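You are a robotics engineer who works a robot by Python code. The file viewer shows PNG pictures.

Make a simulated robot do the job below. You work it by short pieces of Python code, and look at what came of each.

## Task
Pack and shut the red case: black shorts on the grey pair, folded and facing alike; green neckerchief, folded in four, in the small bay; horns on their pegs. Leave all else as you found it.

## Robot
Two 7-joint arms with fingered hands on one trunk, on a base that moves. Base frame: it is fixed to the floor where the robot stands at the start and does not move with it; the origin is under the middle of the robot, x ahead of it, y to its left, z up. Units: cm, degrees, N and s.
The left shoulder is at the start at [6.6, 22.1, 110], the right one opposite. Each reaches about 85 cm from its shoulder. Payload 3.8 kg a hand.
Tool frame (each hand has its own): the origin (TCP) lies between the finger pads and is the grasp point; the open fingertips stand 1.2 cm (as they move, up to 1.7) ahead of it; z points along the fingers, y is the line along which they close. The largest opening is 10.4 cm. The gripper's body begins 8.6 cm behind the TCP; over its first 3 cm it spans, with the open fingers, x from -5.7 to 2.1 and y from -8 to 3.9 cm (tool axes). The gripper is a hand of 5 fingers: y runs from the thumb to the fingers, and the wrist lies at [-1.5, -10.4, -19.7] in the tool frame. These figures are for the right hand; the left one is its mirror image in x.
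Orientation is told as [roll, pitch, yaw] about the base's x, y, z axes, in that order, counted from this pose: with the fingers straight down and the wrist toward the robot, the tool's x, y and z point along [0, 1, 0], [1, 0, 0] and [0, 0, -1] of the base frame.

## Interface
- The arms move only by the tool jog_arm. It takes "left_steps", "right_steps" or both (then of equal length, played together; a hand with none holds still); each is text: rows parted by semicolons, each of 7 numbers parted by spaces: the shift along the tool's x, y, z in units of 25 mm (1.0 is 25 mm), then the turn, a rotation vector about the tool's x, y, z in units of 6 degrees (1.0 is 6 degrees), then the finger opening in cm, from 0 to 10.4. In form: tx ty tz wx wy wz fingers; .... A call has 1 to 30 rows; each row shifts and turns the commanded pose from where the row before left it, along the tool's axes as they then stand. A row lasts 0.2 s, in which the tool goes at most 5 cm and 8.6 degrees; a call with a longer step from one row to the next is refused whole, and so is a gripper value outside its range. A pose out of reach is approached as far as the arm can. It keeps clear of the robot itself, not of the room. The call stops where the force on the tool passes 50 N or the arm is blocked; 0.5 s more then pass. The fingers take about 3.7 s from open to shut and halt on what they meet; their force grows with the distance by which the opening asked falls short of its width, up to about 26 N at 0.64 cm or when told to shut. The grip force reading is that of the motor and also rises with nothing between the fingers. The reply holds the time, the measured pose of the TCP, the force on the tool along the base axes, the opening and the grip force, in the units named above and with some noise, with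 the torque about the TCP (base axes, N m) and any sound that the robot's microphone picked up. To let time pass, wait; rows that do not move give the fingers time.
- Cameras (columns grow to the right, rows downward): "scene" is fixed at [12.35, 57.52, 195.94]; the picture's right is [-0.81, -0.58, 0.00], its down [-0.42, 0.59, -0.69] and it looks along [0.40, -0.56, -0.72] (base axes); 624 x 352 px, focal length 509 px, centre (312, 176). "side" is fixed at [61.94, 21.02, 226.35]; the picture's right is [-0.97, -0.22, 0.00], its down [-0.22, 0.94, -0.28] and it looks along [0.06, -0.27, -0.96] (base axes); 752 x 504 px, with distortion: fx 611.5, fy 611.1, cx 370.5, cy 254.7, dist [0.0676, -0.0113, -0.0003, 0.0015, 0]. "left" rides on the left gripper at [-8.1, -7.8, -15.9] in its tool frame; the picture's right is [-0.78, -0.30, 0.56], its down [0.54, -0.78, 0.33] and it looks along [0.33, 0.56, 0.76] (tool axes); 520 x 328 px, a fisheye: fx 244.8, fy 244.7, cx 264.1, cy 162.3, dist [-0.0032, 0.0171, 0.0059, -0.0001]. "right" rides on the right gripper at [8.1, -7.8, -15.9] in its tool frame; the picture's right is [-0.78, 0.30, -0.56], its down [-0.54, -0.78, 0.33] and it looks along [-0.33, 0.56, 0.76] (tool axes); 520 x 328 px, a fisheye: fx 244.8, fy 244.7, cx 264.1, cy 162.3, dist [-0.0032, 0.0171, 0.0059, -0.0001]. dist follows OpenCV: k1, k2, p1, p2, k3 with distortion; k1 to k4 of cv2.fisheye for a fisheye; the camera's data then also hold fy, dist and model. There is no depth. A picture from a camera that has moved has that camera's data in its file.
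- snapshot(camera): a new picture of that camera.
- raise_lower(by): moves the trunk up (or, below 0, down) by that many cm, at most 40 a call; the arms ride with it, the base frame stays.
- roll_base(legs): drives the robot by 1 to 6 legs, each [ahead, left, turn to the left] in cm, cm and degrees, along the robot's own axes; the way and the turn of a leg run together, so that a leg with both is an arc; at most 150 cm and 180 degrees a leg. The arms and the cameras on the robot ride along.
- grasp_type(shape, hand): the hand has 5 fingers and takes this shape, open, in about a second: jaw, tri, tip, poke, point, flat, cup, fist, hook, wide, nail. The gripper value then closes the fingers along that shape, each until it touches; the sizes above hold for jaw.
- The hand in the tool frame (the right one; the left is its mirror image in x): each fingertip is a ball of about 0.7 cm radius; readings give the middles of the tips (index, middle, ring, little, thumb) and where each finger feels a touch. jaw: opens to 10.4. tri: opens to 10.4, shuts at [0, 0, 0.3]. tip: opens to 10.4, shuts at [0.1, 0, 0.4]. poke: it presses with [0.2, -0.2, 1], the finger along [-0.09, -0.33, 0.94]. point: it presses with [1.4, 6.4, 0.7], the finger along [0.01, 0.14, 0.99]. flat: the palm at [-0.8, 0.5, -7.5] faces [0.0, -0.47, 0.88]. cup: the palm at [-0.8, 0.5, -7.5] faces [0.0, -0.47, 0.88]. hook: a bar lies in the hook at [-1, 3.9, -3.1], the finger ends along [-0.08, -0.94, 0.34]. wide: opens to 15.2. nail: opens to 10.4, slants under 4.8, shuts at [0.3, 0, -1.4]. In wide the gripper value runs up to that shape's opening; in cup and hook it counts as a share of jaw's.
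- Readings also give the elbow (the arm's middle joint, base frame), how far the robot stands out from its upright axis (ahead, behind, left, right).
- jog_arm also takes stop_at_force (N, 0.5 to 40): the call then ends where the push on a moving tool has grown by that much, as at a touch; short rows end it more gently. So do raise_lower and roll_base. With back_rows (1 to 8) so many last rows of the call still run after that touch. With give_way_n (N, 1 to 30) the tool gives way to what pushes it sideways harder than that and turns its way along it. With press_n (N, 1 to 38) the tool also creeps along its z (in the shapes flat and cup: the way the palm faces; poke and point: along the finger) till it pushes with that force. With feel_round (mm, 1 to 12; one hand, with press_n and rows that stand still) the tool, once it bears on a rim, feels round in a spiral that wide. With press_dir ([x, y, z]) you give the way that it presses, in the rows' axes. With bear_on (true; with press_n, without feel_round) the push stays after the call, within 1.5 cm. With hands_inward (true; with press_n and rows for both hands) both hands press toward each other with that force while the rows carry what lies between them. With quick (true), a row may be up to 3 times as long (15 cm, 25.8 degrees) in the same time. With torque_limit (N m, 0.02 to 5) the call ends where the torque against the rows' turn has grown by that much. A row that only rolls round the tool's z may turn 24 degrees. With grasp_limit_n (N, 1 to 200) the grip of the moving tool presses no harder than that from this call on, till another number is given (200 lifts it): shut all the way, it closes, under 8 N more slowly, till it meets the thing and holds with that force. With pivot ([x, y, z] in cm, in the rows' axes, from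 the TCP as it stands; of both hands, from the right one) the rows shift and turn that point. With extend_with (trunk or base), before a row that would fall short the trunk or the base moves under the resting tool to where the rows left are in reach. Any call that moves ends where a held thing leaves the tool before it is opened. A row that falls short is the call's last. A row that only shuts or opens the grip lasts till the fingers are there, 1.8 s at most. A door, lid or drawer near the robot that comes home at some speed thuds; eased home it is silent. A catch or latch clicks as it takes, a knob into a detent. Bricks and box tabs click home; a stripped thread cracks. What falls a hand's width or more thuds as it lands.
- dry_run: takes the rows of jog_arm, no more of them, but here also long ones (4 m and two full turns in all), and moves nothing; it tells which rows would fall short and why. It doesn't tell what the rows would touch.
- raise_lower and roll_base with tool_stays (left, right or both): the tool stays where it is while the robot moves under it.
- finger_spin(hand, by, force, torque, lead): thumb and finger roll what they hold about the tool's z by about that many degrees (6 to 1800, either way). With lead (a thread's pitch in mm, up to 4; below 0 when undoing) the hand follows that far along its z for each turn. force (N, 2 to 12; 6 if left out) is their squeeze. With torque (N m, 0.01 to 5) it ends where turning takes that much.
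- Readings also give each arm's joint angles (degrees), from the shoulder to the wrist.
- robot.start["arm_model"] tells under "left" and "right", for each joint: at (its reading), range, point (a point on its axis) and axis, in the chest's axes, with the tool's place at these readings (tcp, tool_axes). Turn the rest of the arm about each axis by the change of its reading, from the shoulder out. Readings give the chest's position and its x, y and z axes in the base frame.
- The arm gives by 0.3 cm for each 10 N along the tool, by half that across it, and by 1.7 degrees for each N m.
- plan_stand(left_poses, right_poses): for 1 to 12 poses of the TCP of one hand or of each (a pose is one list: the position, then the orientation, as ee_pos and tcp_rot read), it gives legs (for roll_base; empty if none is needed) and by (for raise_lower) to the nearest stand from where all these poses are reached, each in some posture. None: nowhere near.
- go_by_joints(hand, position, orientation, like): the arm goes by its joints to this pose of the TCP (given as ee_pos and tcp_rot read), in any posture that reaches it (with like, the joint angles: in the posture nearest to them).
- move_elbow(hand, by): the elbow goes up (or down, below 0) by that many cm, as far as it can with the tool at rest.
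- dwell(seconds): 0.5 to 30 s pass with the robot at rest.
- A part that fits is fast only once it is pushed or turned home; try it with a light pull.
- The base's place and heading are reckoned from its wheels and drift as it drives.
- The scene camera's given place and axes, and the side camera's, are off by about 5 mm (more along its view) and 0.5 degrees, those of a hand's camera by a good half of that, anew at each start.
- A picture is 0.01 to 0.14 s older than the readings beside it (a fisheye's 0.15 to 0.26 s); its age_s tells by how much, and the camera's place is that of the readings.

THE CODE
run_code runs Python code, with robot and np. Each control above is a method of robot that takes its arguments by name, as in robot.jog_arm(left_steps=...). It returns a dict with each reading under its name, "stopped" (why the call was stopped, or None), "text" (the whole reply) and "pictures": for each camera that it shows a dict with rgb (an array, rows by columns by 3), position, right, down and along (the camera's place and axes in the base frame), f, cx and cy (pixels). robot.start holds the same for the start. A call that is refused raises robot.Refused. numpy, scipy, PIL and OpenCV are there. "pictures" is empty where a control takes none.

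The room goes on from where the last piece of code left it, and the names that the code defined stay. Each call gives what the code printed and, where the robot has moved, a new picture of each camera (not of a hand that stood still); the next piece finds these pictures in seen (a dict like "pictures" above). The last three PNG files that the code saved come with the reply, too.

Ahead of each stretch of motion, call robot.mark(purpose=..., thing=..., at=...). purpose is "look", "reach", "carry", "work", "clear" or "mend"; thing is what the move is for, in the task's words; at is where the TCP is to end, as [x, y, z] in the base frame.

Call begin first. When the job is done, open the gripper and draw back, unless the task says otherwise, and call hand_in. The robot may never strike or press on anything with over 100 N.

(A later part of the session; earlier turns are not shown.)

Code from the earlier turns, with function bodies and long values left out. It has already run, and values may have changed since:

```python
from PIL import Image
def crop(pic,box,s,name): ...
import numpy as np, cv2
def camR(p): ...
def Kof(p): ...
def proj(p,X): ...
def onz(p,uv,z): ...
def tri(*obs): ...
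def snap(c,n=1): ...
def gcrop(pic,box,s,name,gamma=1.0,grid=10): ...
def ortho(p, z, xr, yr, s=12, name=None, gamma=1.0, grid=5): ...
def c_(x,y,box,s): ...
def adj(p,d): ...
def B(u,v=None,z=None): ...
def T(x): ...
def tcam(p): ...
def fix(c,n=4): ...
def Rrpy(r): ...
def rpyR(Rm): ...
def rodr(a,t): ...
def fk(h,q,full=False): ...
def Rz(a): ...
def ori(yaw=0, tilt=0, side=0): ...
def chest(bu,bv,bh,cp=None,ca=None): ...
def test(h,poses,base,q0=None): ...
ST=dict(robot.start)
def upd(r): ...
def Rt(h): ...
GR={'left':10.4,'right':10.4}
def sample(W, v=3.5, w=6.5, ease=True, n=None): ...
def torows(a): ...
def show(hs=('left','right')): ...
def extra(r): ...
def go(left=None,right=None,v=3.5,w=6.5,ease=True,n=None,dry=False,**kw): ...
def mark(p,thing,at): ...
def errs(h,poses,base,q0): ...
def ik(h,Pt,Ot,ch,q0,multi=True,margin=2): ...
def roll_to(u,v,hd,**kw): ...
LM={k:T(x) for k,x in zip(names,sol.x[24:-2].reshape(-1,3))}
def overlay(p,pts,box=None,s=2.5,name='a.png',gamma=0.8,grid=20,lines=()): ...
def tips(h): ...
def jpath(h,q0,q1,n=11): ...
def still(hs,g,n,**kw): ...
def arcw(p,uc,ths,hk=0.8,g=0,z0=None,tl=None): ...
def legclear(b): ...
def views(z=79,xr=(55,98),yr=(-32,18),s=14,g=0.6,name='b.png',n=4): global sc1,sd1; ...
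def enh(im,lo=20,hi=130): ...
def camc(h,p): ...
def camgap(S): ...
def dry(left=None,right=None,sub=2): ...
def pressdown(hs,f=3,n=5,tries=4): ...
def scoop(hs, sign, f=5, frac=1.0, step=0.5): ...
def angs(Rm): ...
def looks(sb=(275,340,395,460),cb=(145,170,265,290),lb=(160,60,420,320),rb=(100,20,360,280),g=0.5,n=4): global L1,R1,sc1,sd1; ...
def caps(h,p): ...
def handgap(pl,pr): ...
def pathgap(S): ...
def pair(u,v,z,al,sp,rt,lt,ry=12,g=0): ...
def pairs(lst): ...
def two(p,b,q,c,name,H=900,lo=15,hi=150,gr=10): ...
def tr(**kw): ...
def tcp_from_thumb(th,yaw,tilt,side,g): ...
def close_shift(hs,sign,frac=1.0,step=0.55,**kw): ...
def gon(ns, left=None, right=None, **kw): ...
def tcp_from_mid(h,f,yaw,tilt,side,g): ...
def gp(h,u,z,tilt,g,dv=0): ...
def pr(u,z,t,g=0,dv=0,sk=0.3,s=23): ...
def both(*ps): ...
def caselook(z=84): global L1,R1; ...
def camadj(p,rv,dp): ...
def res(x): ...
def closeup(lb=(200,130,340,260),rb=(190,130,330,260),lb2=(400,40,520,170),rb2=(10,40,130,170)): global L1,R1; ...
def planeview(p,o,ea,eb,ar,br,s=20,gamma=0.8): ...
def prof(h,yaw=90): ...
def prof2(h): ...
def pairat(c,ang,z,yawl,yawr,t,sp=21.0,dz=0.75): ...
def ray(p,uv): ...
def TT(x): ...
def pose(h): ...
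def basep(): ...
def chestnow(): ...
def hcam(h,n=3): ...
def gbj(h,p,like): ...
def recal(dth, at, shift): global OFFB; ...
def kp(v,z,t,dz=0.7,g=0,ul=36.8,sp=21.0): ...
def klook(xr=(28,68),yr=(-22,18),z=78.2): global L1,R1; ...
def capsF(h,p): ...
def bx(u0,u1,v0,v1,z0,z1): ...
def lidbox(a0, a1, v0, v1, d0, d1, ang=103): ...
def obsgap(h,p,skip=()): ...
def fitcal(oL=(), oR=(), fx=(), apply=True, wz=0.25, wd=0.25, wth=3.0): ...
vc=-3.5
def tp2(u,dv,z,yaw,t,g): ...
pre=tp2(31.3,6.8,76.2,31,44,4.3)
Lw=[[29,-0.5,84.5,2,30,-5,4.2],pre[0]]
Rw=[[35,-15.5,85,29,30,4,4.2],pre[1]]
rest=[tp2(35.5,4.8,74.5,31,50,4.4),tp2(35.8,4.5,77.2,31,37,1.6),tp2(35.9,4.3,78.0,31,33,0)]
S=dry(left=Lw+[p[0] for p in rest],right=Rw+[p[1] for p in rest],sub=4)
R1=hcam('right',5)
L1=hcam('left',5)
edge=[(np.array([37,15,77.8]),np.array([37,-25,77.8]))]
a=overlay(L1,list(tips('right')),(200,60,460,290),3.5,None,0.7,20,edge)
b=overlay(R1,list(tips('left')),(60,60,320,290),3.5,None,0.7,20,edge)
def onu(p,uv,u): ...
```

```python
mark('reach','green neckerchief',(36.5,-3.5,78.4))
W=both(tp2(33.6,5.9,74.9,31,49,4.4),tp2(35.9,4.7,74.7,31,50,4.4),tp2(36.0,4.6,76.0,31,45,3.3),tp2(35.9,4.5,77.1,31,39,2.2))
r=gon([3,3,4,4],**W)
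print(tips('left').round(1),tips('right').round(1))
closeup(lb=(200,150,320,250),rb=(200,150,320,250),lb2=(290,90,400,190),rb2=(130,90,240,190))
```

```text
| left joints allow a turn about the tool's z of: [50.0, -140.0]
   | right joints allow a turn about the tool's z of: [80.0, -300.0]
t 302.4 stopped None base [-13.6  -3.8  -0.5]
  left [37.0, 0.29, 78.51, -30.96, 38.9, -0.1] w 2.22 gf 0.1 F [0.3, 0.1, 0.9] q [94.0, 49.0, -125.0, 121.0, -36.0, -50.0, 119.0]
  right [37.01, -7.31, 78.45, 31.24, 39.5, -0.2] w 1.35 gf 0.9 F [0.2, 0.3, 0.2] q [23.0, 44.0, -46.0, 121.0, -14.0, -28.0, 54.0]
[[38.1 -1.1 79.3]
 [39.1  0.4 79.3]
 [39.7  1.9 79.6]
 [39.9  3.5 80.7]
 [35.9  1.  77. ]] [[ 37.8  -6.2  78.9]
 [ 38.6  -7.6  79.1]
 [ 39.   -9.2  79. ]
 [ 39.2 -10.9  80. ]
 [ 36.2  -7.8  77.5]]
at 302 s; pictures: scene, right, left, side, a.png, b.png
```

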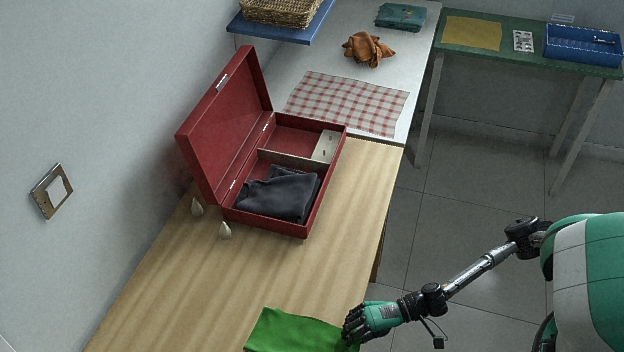

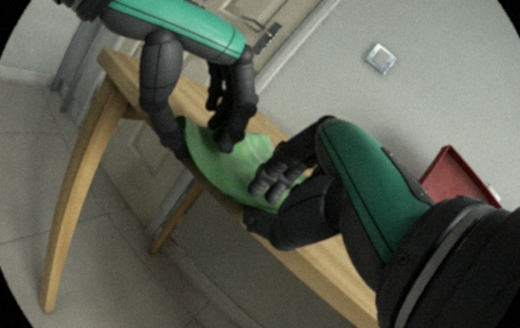

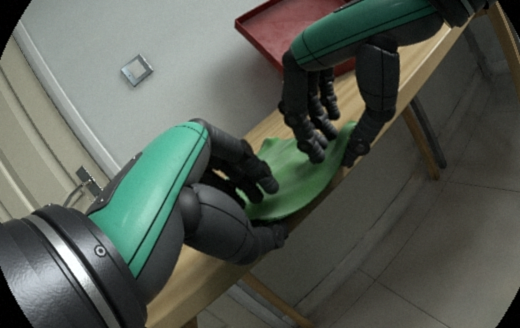

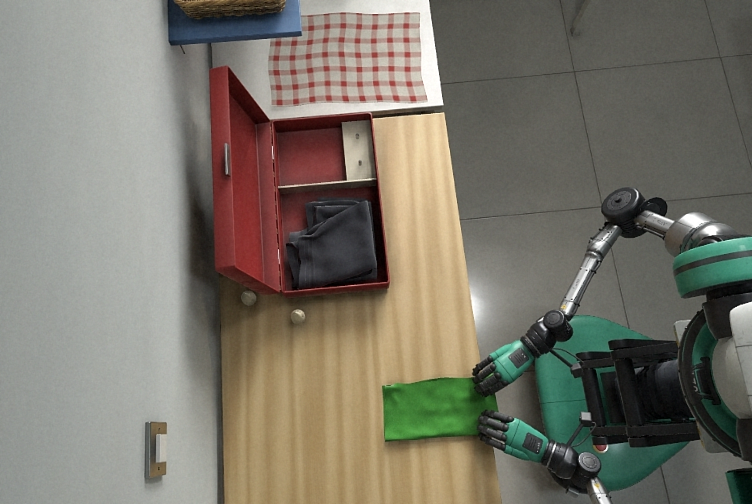

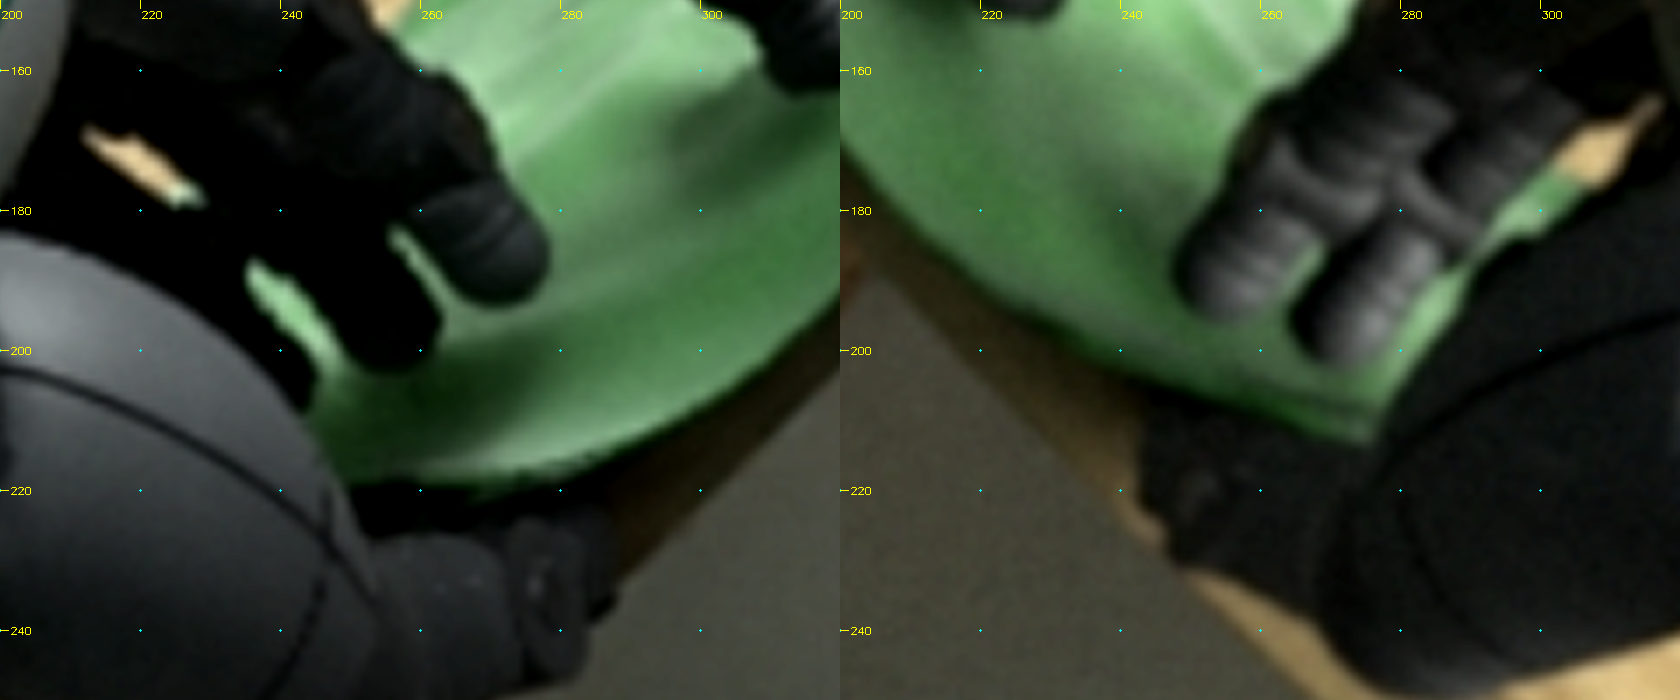

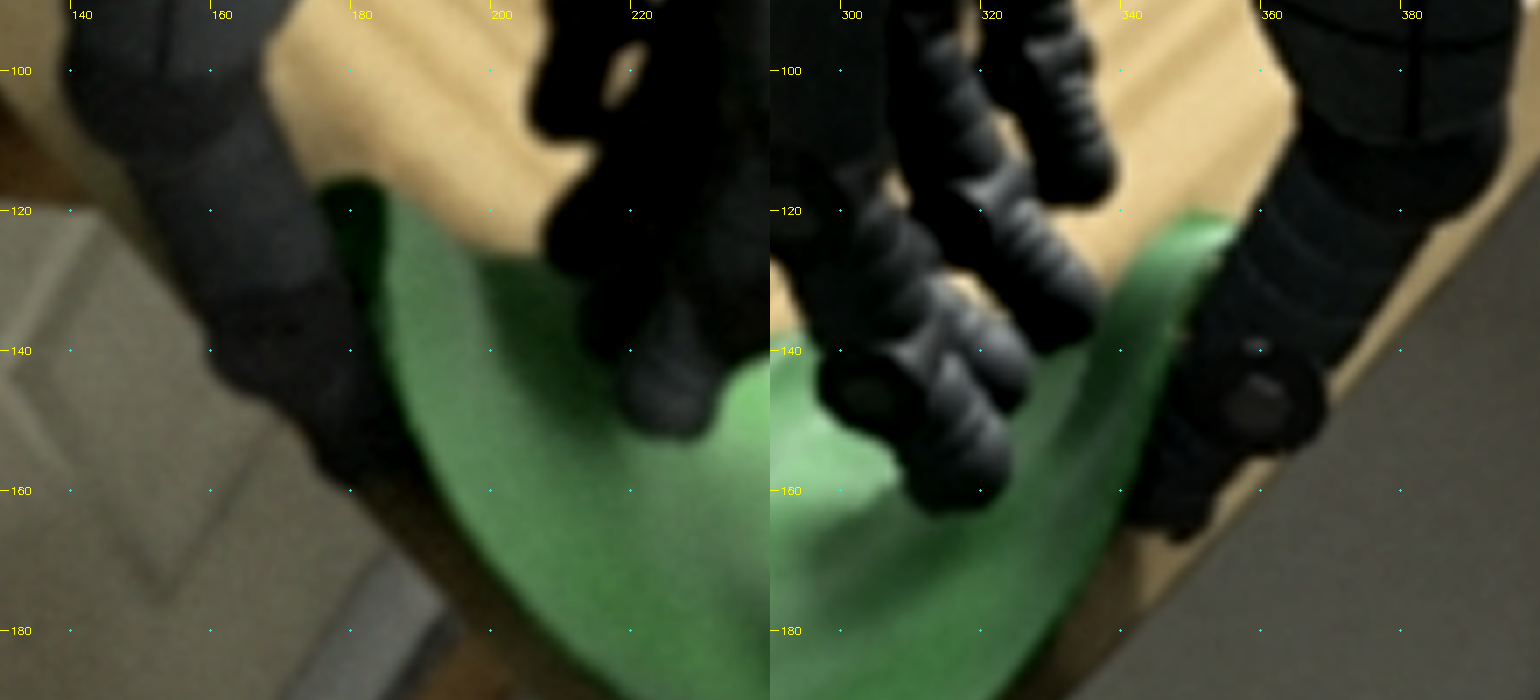

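```python
mark('work','green neckerchief',(36.1,-3.5,78.5))
GR['right']=1.35
r=gon([2,4,2,2],left=[[36.9,0.3,77.85,-31,37,0,2.0],[36.1,0.4,78.4,-31,34,0,0],[36.1,0.4,78.7,-31,33,0,0],[36.1,0.4,78.9,-31,33,0,0]],
              right=[[36.8,-7.3,78.1,31,37,0,1.3],[36.1,-7.4,78.45,31,34,0,0],[36.1,-7.4,78.7,31,33,0,0],[36.1,-7.4,78.9,31,33,0,0]])
print(tips('left').round(1),tips('right').round(1))
closeup(lb=(200,150,320,250),rb=(200,150,320,250),lb2=(290,90,400,190),rb2=(130,90,240,190))
```

```text
| left joints allow a turn about the tool's z of: [310.0, -120.0]
   | right joints allow a turn about the tool's z of: [100.0, -40.0]
t 304.9 stopped None base [-13.6  -3.8  -0.5]
  left [36.09, 0.3, 78.92, -31.36, 33.5, 0.1] w 0.51 gf 14.3 F [0.4, -2.5, 0.5] q [97.0, 49.0, -125.0, 124.0, -26.0, -47.0, 112.0]
  right [36.02, -7.32, 78.91, 31.04, 33.0, 0.1] w 0.24 gf 26.1 F [0.4, 2.6, 1.1] q [29.0, 46.0, -51.0, 124.0, -3.0, -36.0, 49.0]
[[36.8 -0.8 79.2]
 [37.5  0.7 79.1]
 [38.   2.4 79.1]
 [38.2  4.  80.2]
 [35.8  0.3 78.8]] [[ 36.9  -6.4  79.2]
 [ 37.   -7.9  79. ]
 [ 37.7  -9.4  79. ]
 [ 38.1 -11.1  80.1]
 [ 36.1  -7.2  79.1]]
at 307 s; pictures: scene, right, left, side, a.png, b.png
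```

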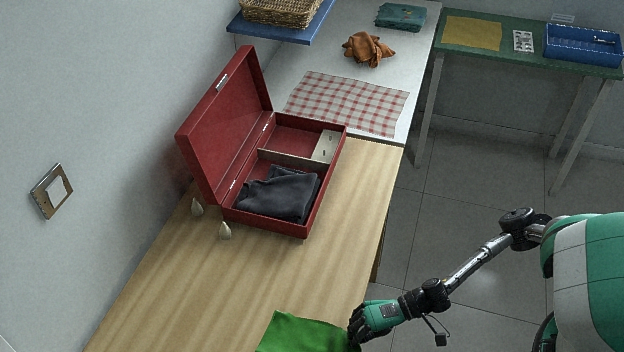

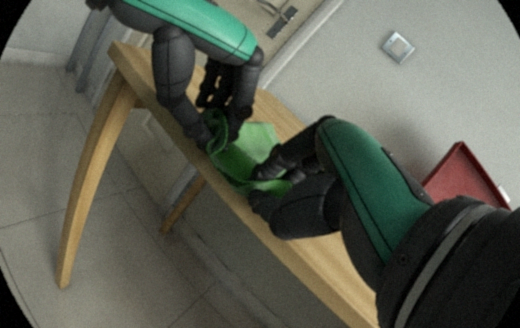

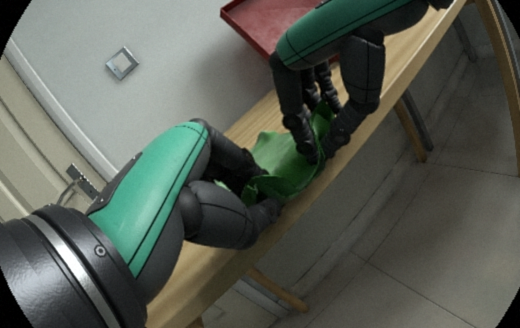

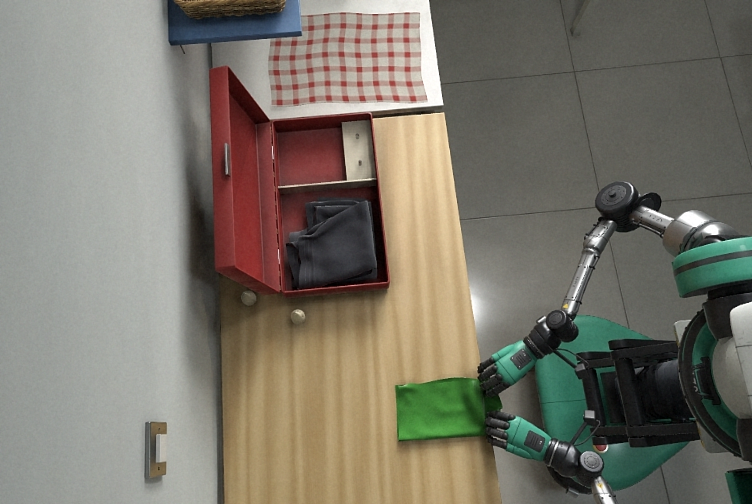

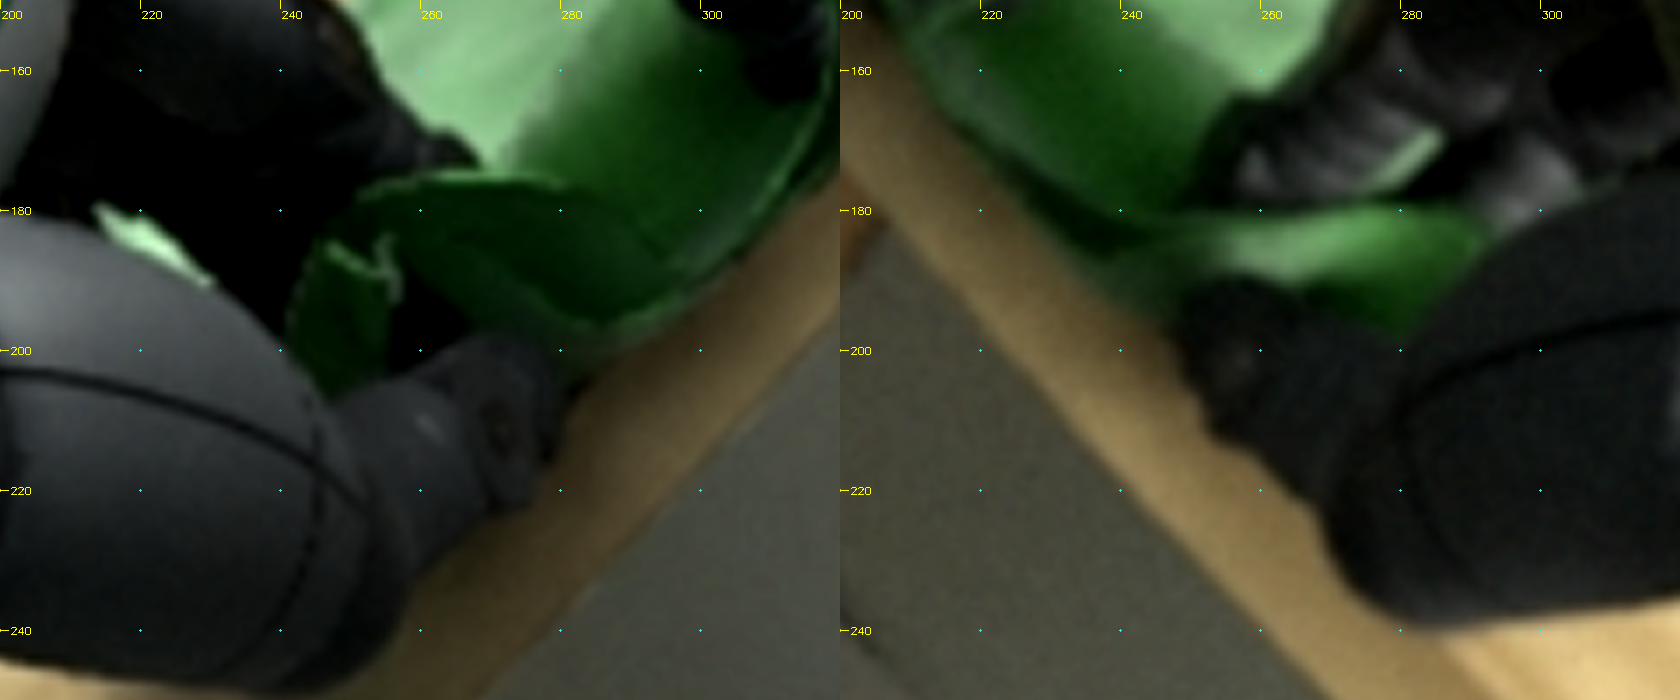

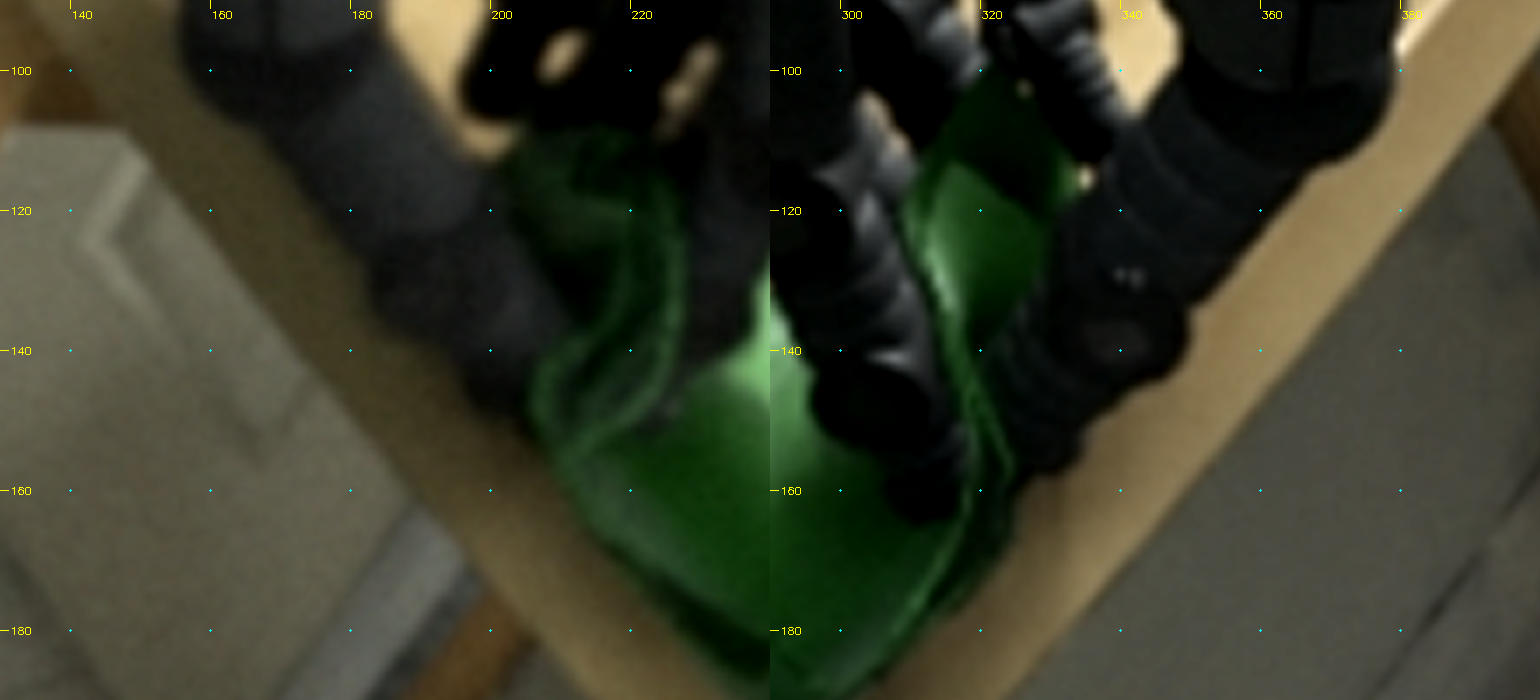

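```python
def np2(u,v,z,t,g=0,sp=7.3,yw=31,dz=0): return [u,v+sp/2,z+dz/2,-yw,t,0,g],[u,v-sp/2,z-dz/2,yw,t,0,g]
P=[np2(65,-69.2,108,28),np2(66.5,-69.2,100,28),np2(79,-69.2,90,30),np2(70,-69.2,82.8,32),np2(64,-69.2,88,25)]
for b in [(4,-69,0),(8,-69,0),(8,-64,0)]:
    print(b,round(legclear(b)),[errs(h,[p[i] for p in P],b,np.array(ST[h+'_joint angles'])) for i,h in enumerate(('left','right'))])
mark('carry','green neckerchief',(65,-69.2,108))
W=both(np2(38,-3.5,88,32),np2(42,-3.5,99,29),np2(45,-3.5,108,27))
S=dry(**W,sub=3); print(pathgap(S))
r=go(**W,v=2.8)
R1=hcam('right',5); L1=hcam('left',5); sd1=fix('side',4); sc1=fix('scene',4)
two(L1,(200,80,440,328),R1,(80,80,320,328),'a.png',H=800,lo=10,hi=190,gr=20)
two(sd1,(410,340,530,460),sc1,(260,210,402,352),'b.png',H=800,lo=10,hi=190,gr=10)
```

```text
(4, -69, 0) 11 ['0.0(e107,w-49) 0.0(e106,w-47) 0.0(e69,w-29) 0.0(e92,w-28) 0.0(e109,w-48)', '0.0(e108,w-61) 0.0(e107,w-52) 0.0(e70,w-31) 0.0(e93,w-29) 0.0(e110,w-48)']
(8, -69, 0) 8 ['0.0(e116,w-51) 0.0(e116,w-50) 0.0(e83,w-31) 0.0(e102,w-31) 0.0(e118,w-50)', '0.0(e117,w-62) 0.0(e116,w-53) 0.0(e84,w-34) 0.0(e103,w-32) 0.0(e119,w-50)']
(8, -64, 0) 7 ['0.0(e112,w-58) 0.0(e112,w-55) 0.0(e79,w-34) 0.0(e99,w-36) 0.0(e114,w-55)', '0.0(e118,w-65) 0.0(e118,w-53) 0.0(e85,w-36) 0.0(e104,w-29) 0.0(e120,w-46)']
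9 rows: every row is in reach
(3.5, 'idx', 'idx')
   | left joints allow a turn about the tool's z of: [10.0, -150.0]
   | right joints allow a turn about the tool's z of: [150.0, -180.0]
t 309.6 stopped None base [-13.6  -3.8  -0.5]
  left [45.21, 0.14, 107.93, -30.96, 26.7, 0.2] w 0.03 gf 11.3 F [0.5, -0.2, 0.5] q [144.0, 44.0, -121.0, 112.0, 66.0, -31.0, 60.0]
  right [45.16, -7.12, 107.83, 30.64, 26.7, 0.2] w 0.0 gf 26.2 F [-0.3, 0.2, 0.5] q [79.0, 34.0, -44.0, 111.0, 49.0, -71.0, 29.0]
at 311 s; pictures: scene, right, left, side, a.png, b.png
```

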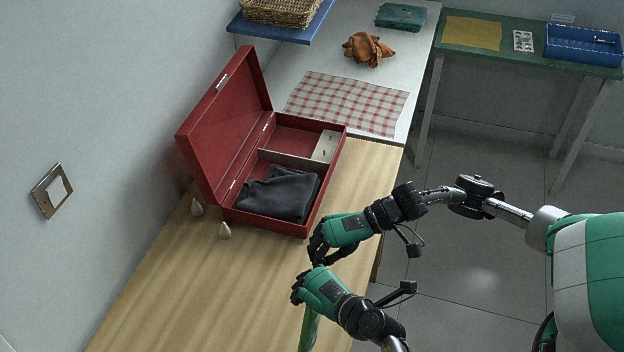

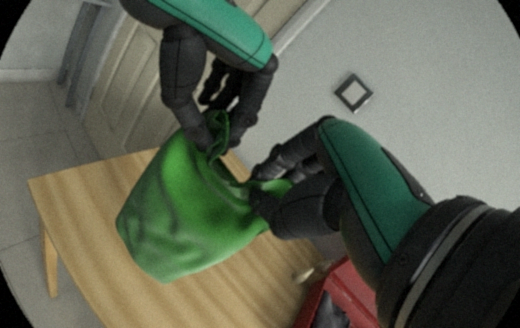

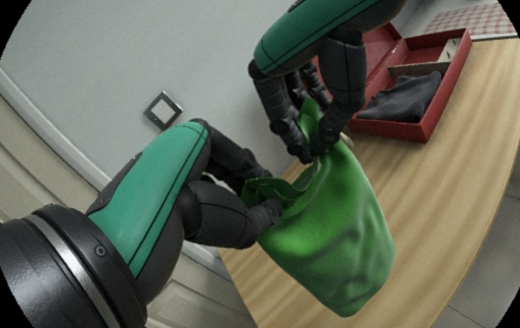

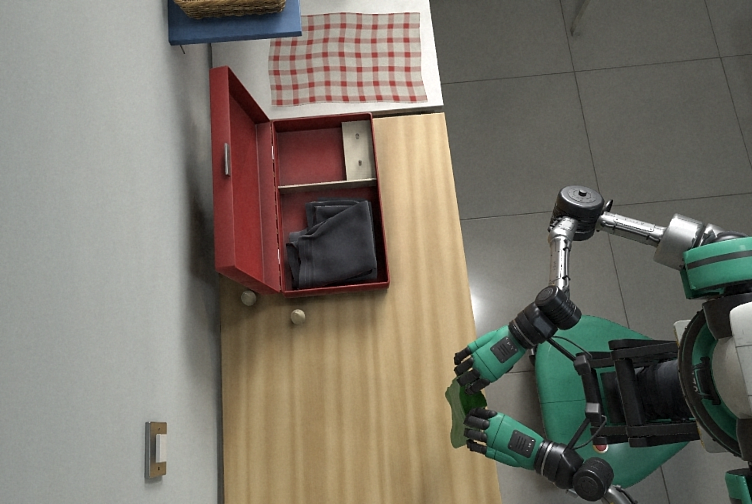

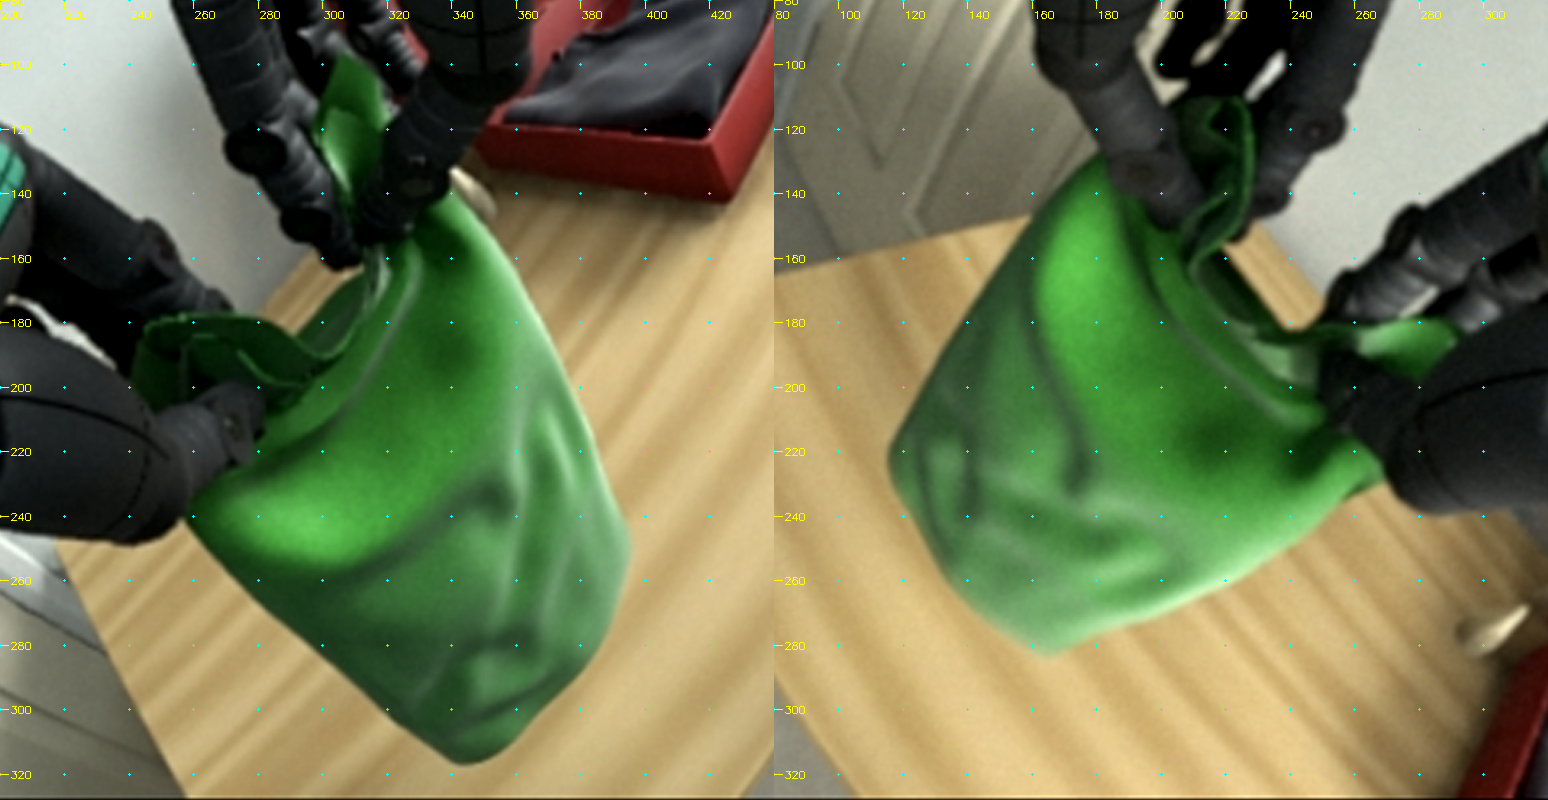

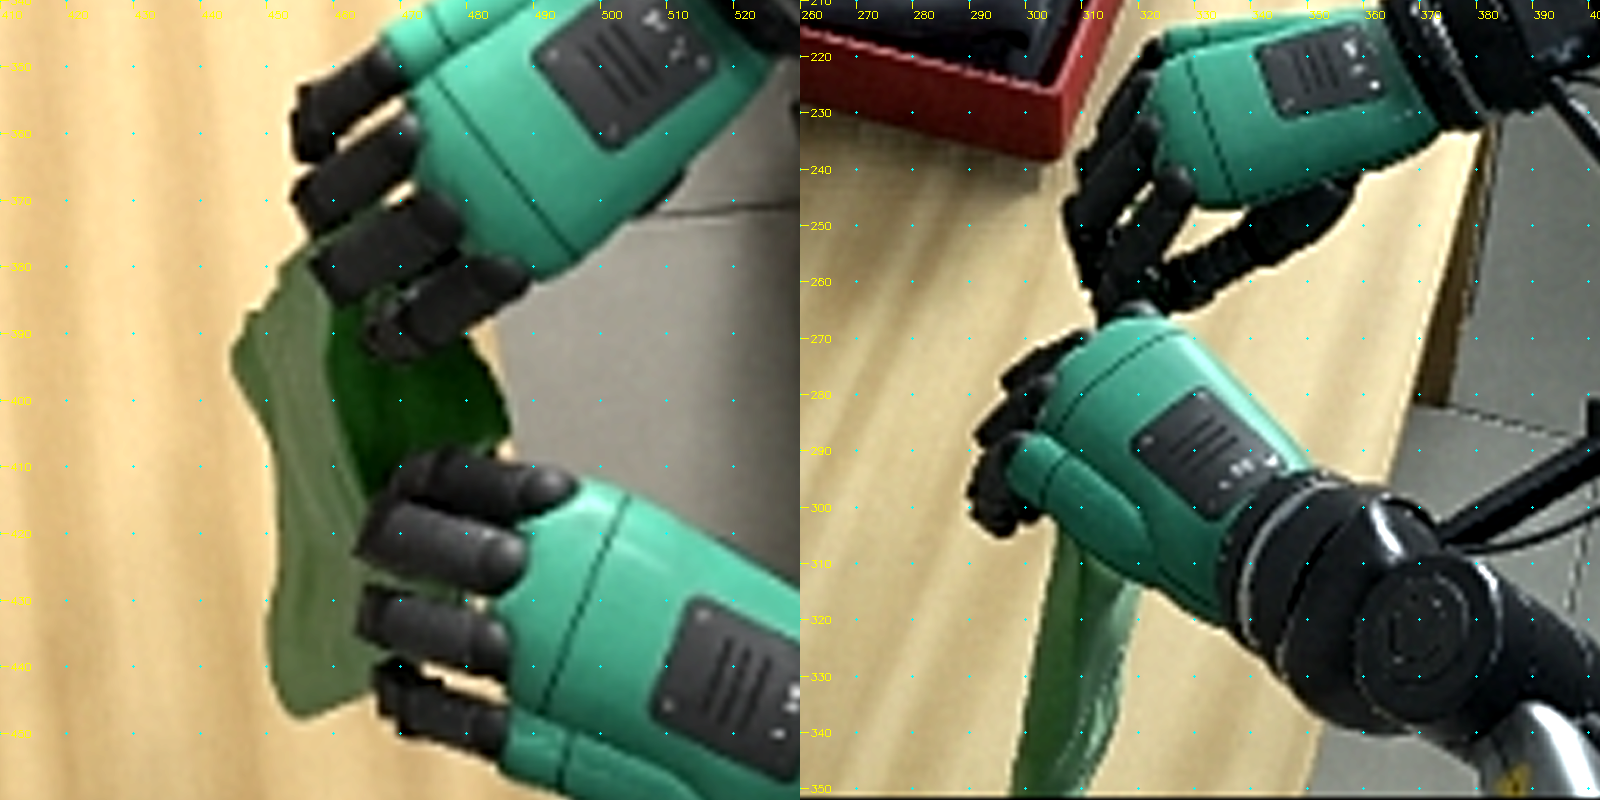

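```python
print('bottom left',tr(L=(343,317),R=(116,222)),'bottom right',tr(L=(395,250),R=(163,283)))
for uv in [(455,448),(450,437),(445,392),(453,379)]: print(uv,onz(sd1,uv,86).round(1))
Image.fromarray(np.hstack([planeview(p,(45.3,0,0),(0,-1,0),(0,0,1),(-9,16),(80,114),24) for p in (L1,R1,sc1)])).save('a.png')
```

```text
bottom left (array([47.81,  5.82, 80.77]), [0.12, 0.12]) bottom right (array([46.37, -7.13, 84.54]), [0.07, 0.07])
(455, 448) [46.6  5.3 86. ]
(450, 437) [47.4  3.  86. ]
(445, 392) [47.2 -6.6 86. ]
(453, 379) [45.1 -9.3 86. ]
at 311 s; pictures: a.png
```

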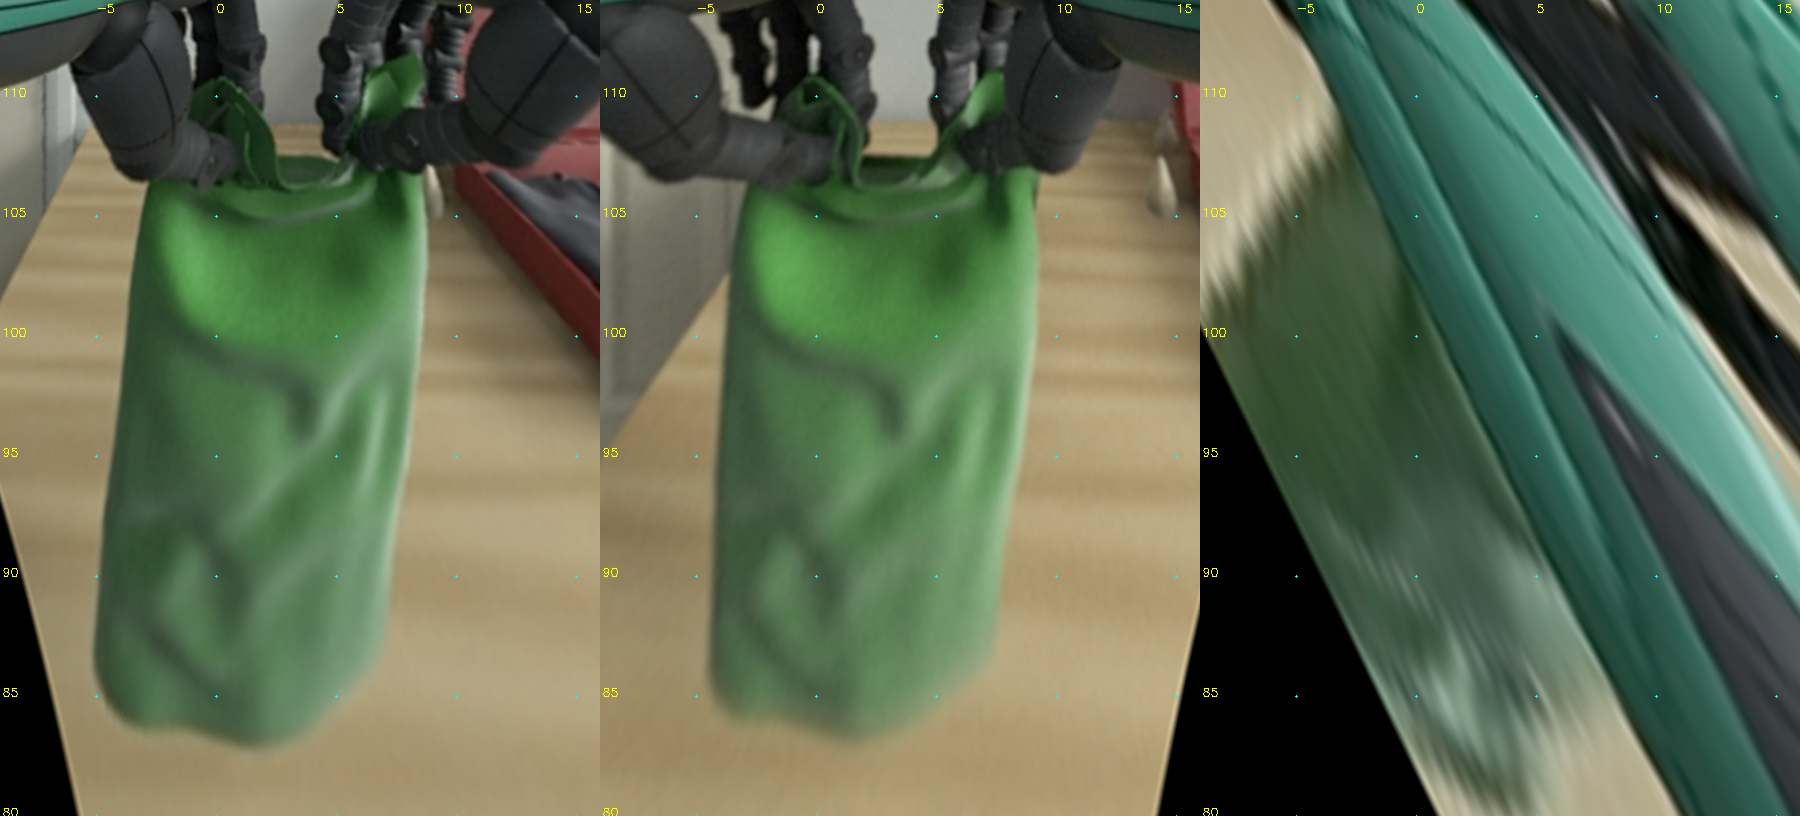

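```python
r=roll_to(3.5,-69,-0.5)
R1=hcam('right',5); L1=hcam('left',5); sd1=fix('side',5); sc1=fix('scene',5)
names=['case rim near left','case bottom near left','case rim near right','case rim far right','case rim far left','div far top','div near top','lid tip right in','lid tip left in','peg R','peg L','horn1 tip','table corner','floor far right','handle r','handle l']
pts=list(tips('left'))+list(tips('right'))+[LM[n] for n in names]
overlay(L1,pts,(160,0,520,328),3.0,'a.png',0.6,20); overlay(R1,pts,(0,0,400,328),3.0,'b.png',0.6,20)
a=overlay(sd1,pts,(300,30,440,200),5,None,0.7,10); b=overlay(sc1,pts,(270,20,410,190),5,None,0.7,10); Image.fromarray(np.hstack([a,b])).save('d.png')
```

```text
t 315.4 stopped None base [  2.9 -69.8  -1.5]
  left [61.97, -66.8, 107.95, -31.96, 26.7, 0.2] w 0.03 gf 11.9 F [0.4, -0.3, 0.6] q [144.0, 44.0, -121.0, 112.0, 66.0, -31.0, 60.0]
  right [61.83, -74.11, 107.88, 29.74, 26.7, 0.0] w 0.0 gf 25.7 F [0.3, 0.4, 0.6] q [79.0, 34.0, -44.0, 111.0, 49.0, -71.0, 29.0]
at 316 s; pictures: scene, right, left, side, a.png, b.png, d.png
```

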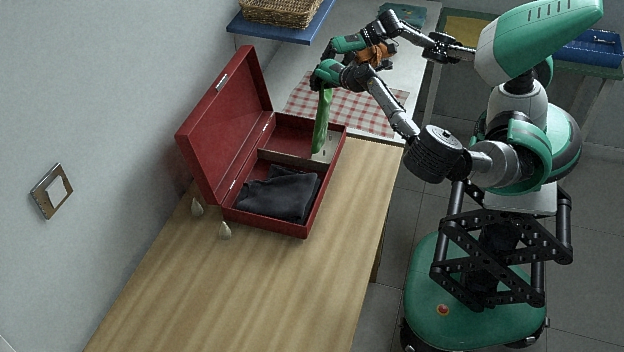

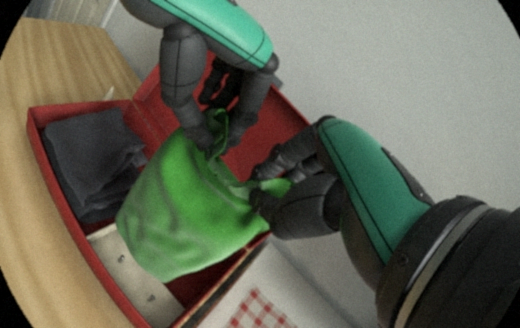

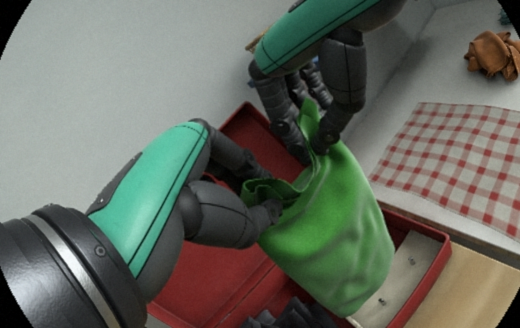

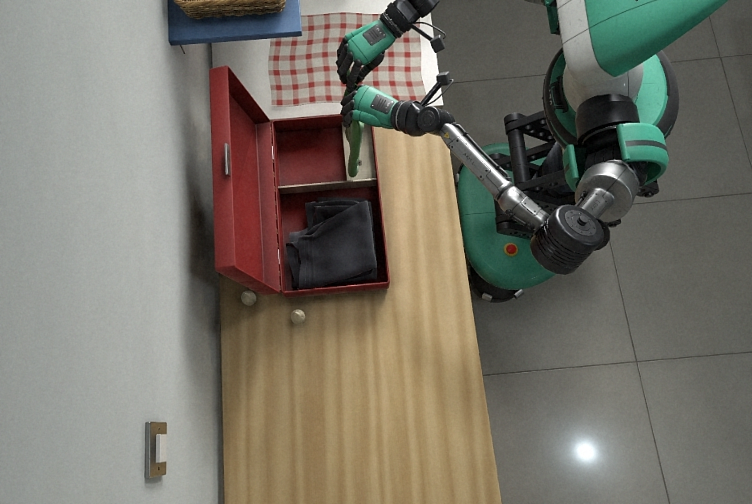

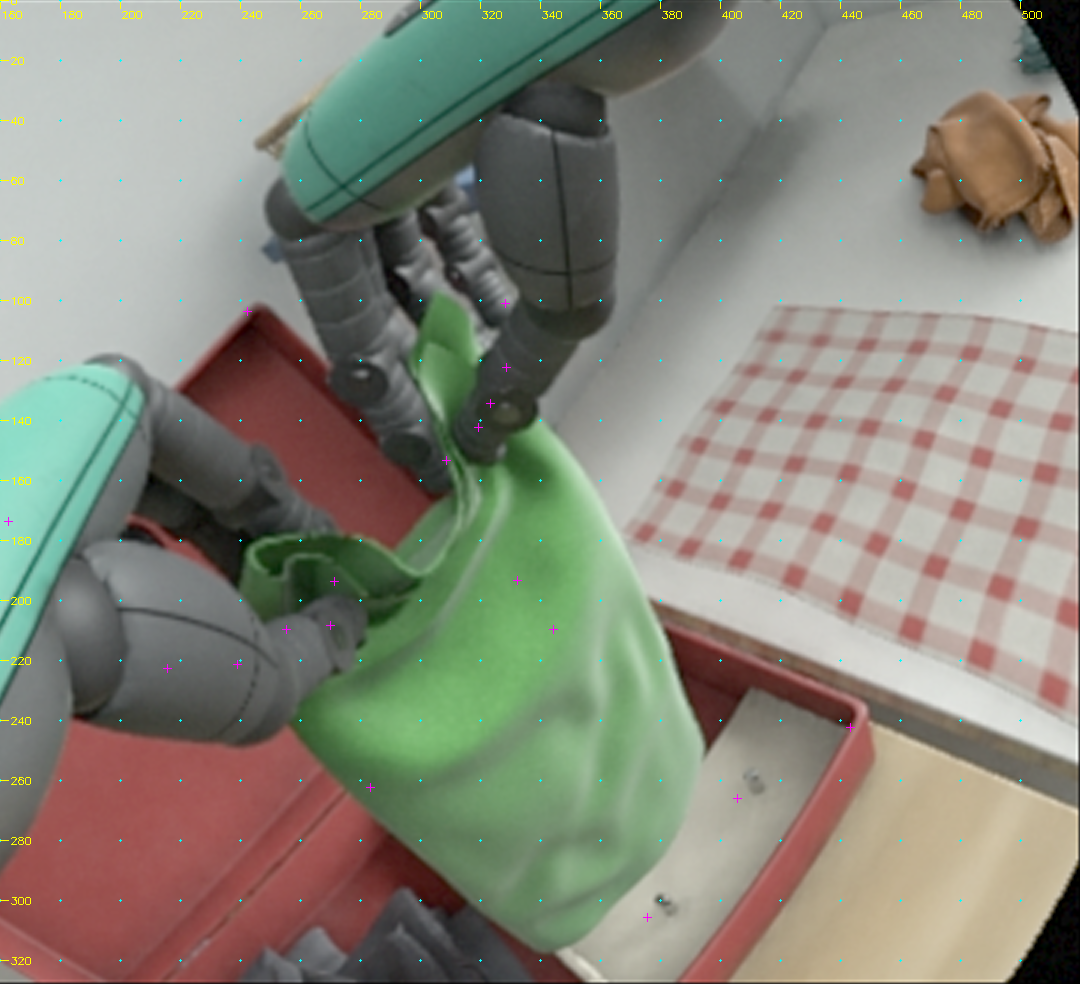

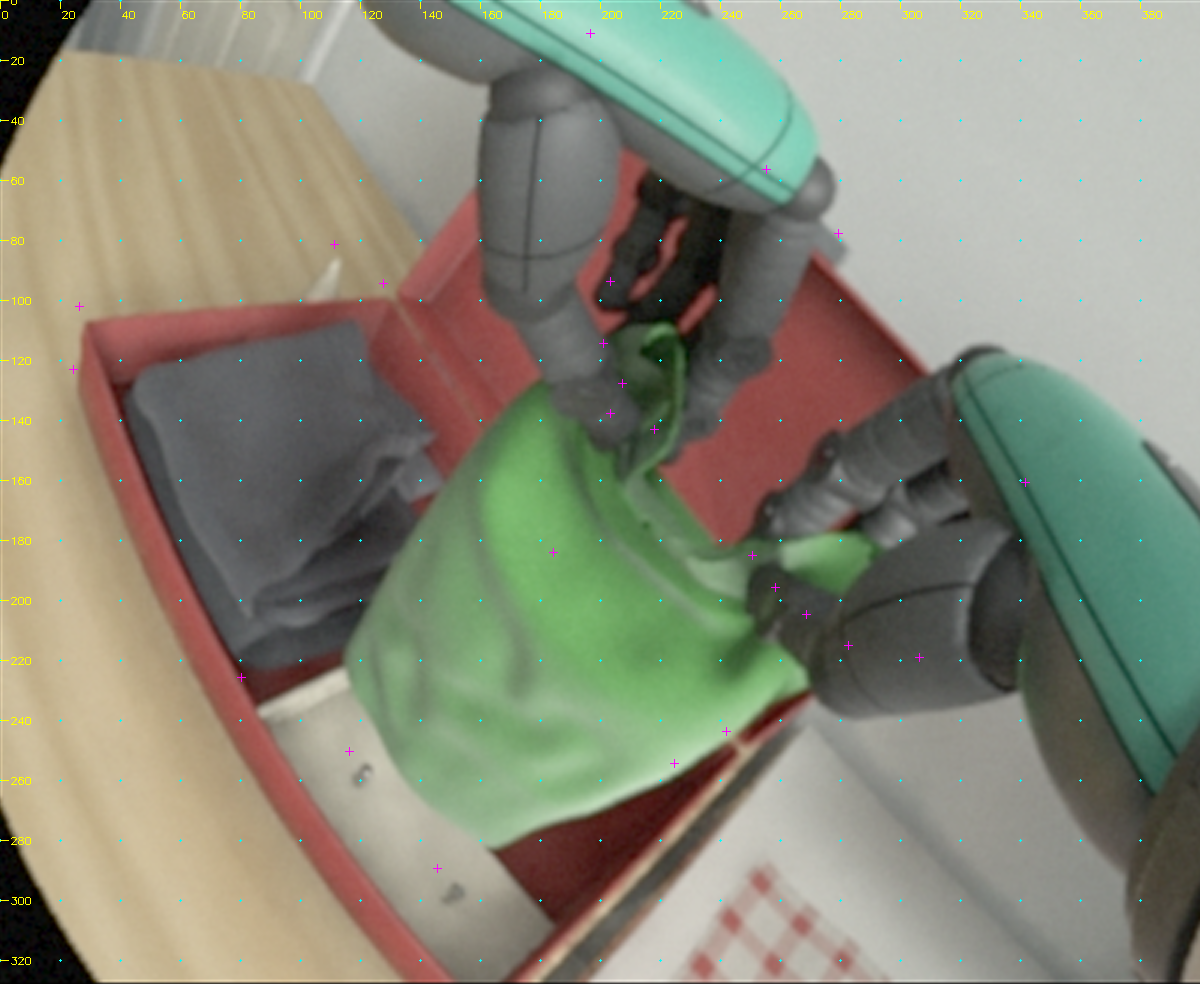

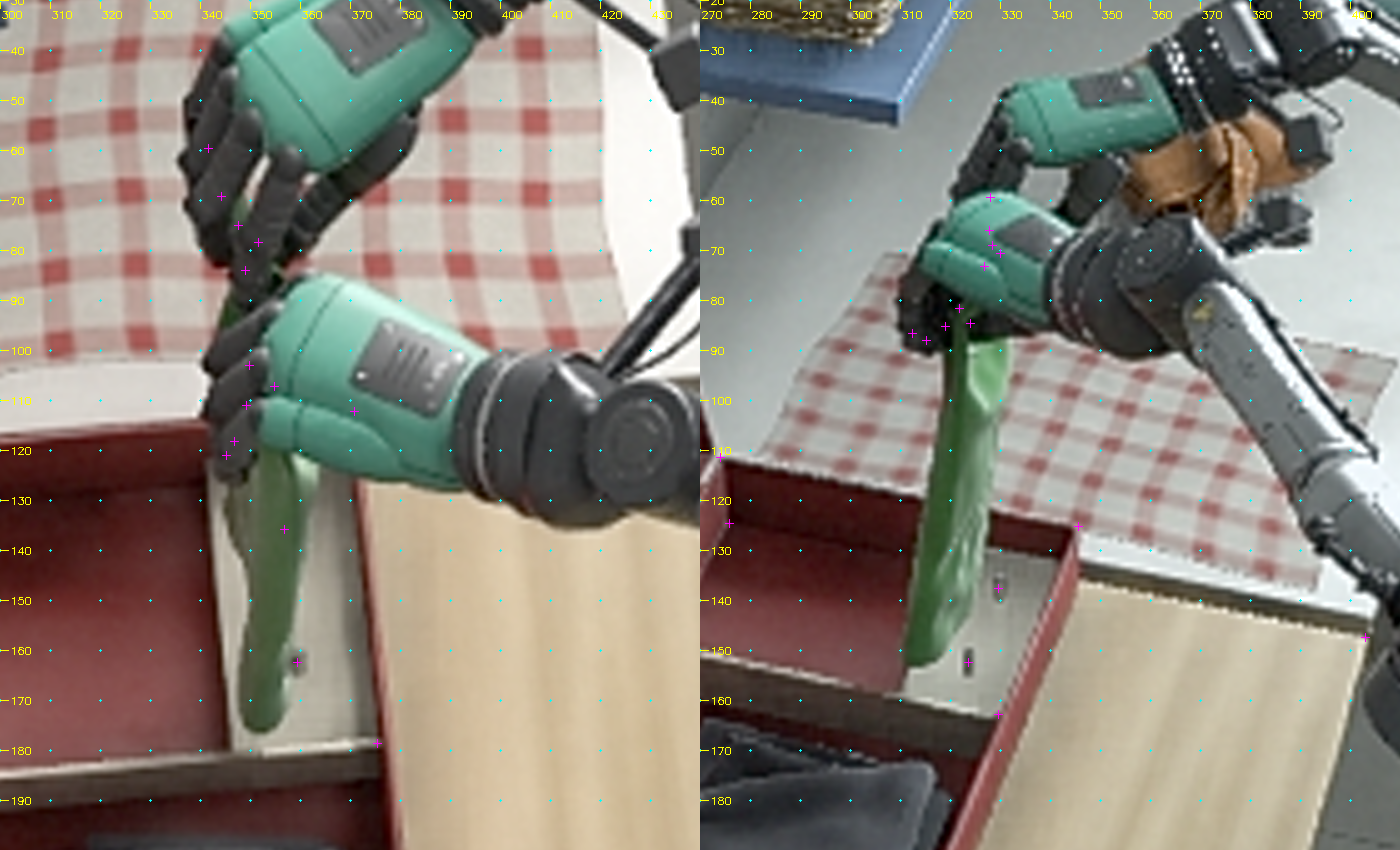

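```python
x=fitcal(oL=[('case rim near right',(448,234)),('peg R',(411,260)),('peg L',(381.5,301)),('lid tip right in',(246,101))],
       oR=[('case rim near left',(29,107.5)),('case rim far left',(132,99)),('horn1 tip',(112.5,86)),('peg L',(120.5,258)),('peg R',(151,298)),('div near top',(85.5,235))])
show()
print('bottom left',tr(sd=(352.5,175),sc=(314,152)))
for uv in [(352,176),(345,133)]: print(onz(sd1,uv,85.5).round(1))
```

```text
dth,du,dv [0.01 0.05 1.33] left [ 0.03 -0.14  0.02] right [-0.03  0.14  0.14]
res [-0.1  1.3 -0.4 -0.  -0.1 -0.8  0.9 -1.4 -0.9  0.1 -1.6 -0.3  0.8 -0.4
  0.8  0.5  0.4 -0.6 -0.3 -0.4]
t 315.4 stopped None base [  2.9 -68.5  -1.4]
  left [62.05, -65.61, 107.95, -31.95, 26.7, 0.2] w 0.03 gf 11.9 F [0.4, -0.3, 0.6] q [144.0, 44.0, -121.0, 112.0, 66.0, -31.0, 60.0]
  right [61.84, -72.64, 107.88, 29.75, 26.7, 0.0] w 0.0 gf 25.7 F [0.3, 0.4, 0.6] q [79.0, 34.0, -44.0, 111.0, 49.0, -71.0, 29.0]
bottom left (array([ 63.15, -61.01,  85.85]), [0.2, 0.2])
[ 63.5 -60.8  85.5]
[ 64.2 -72.7  85.5]
at 316 s; pictures: none, as the robot has not moved
```

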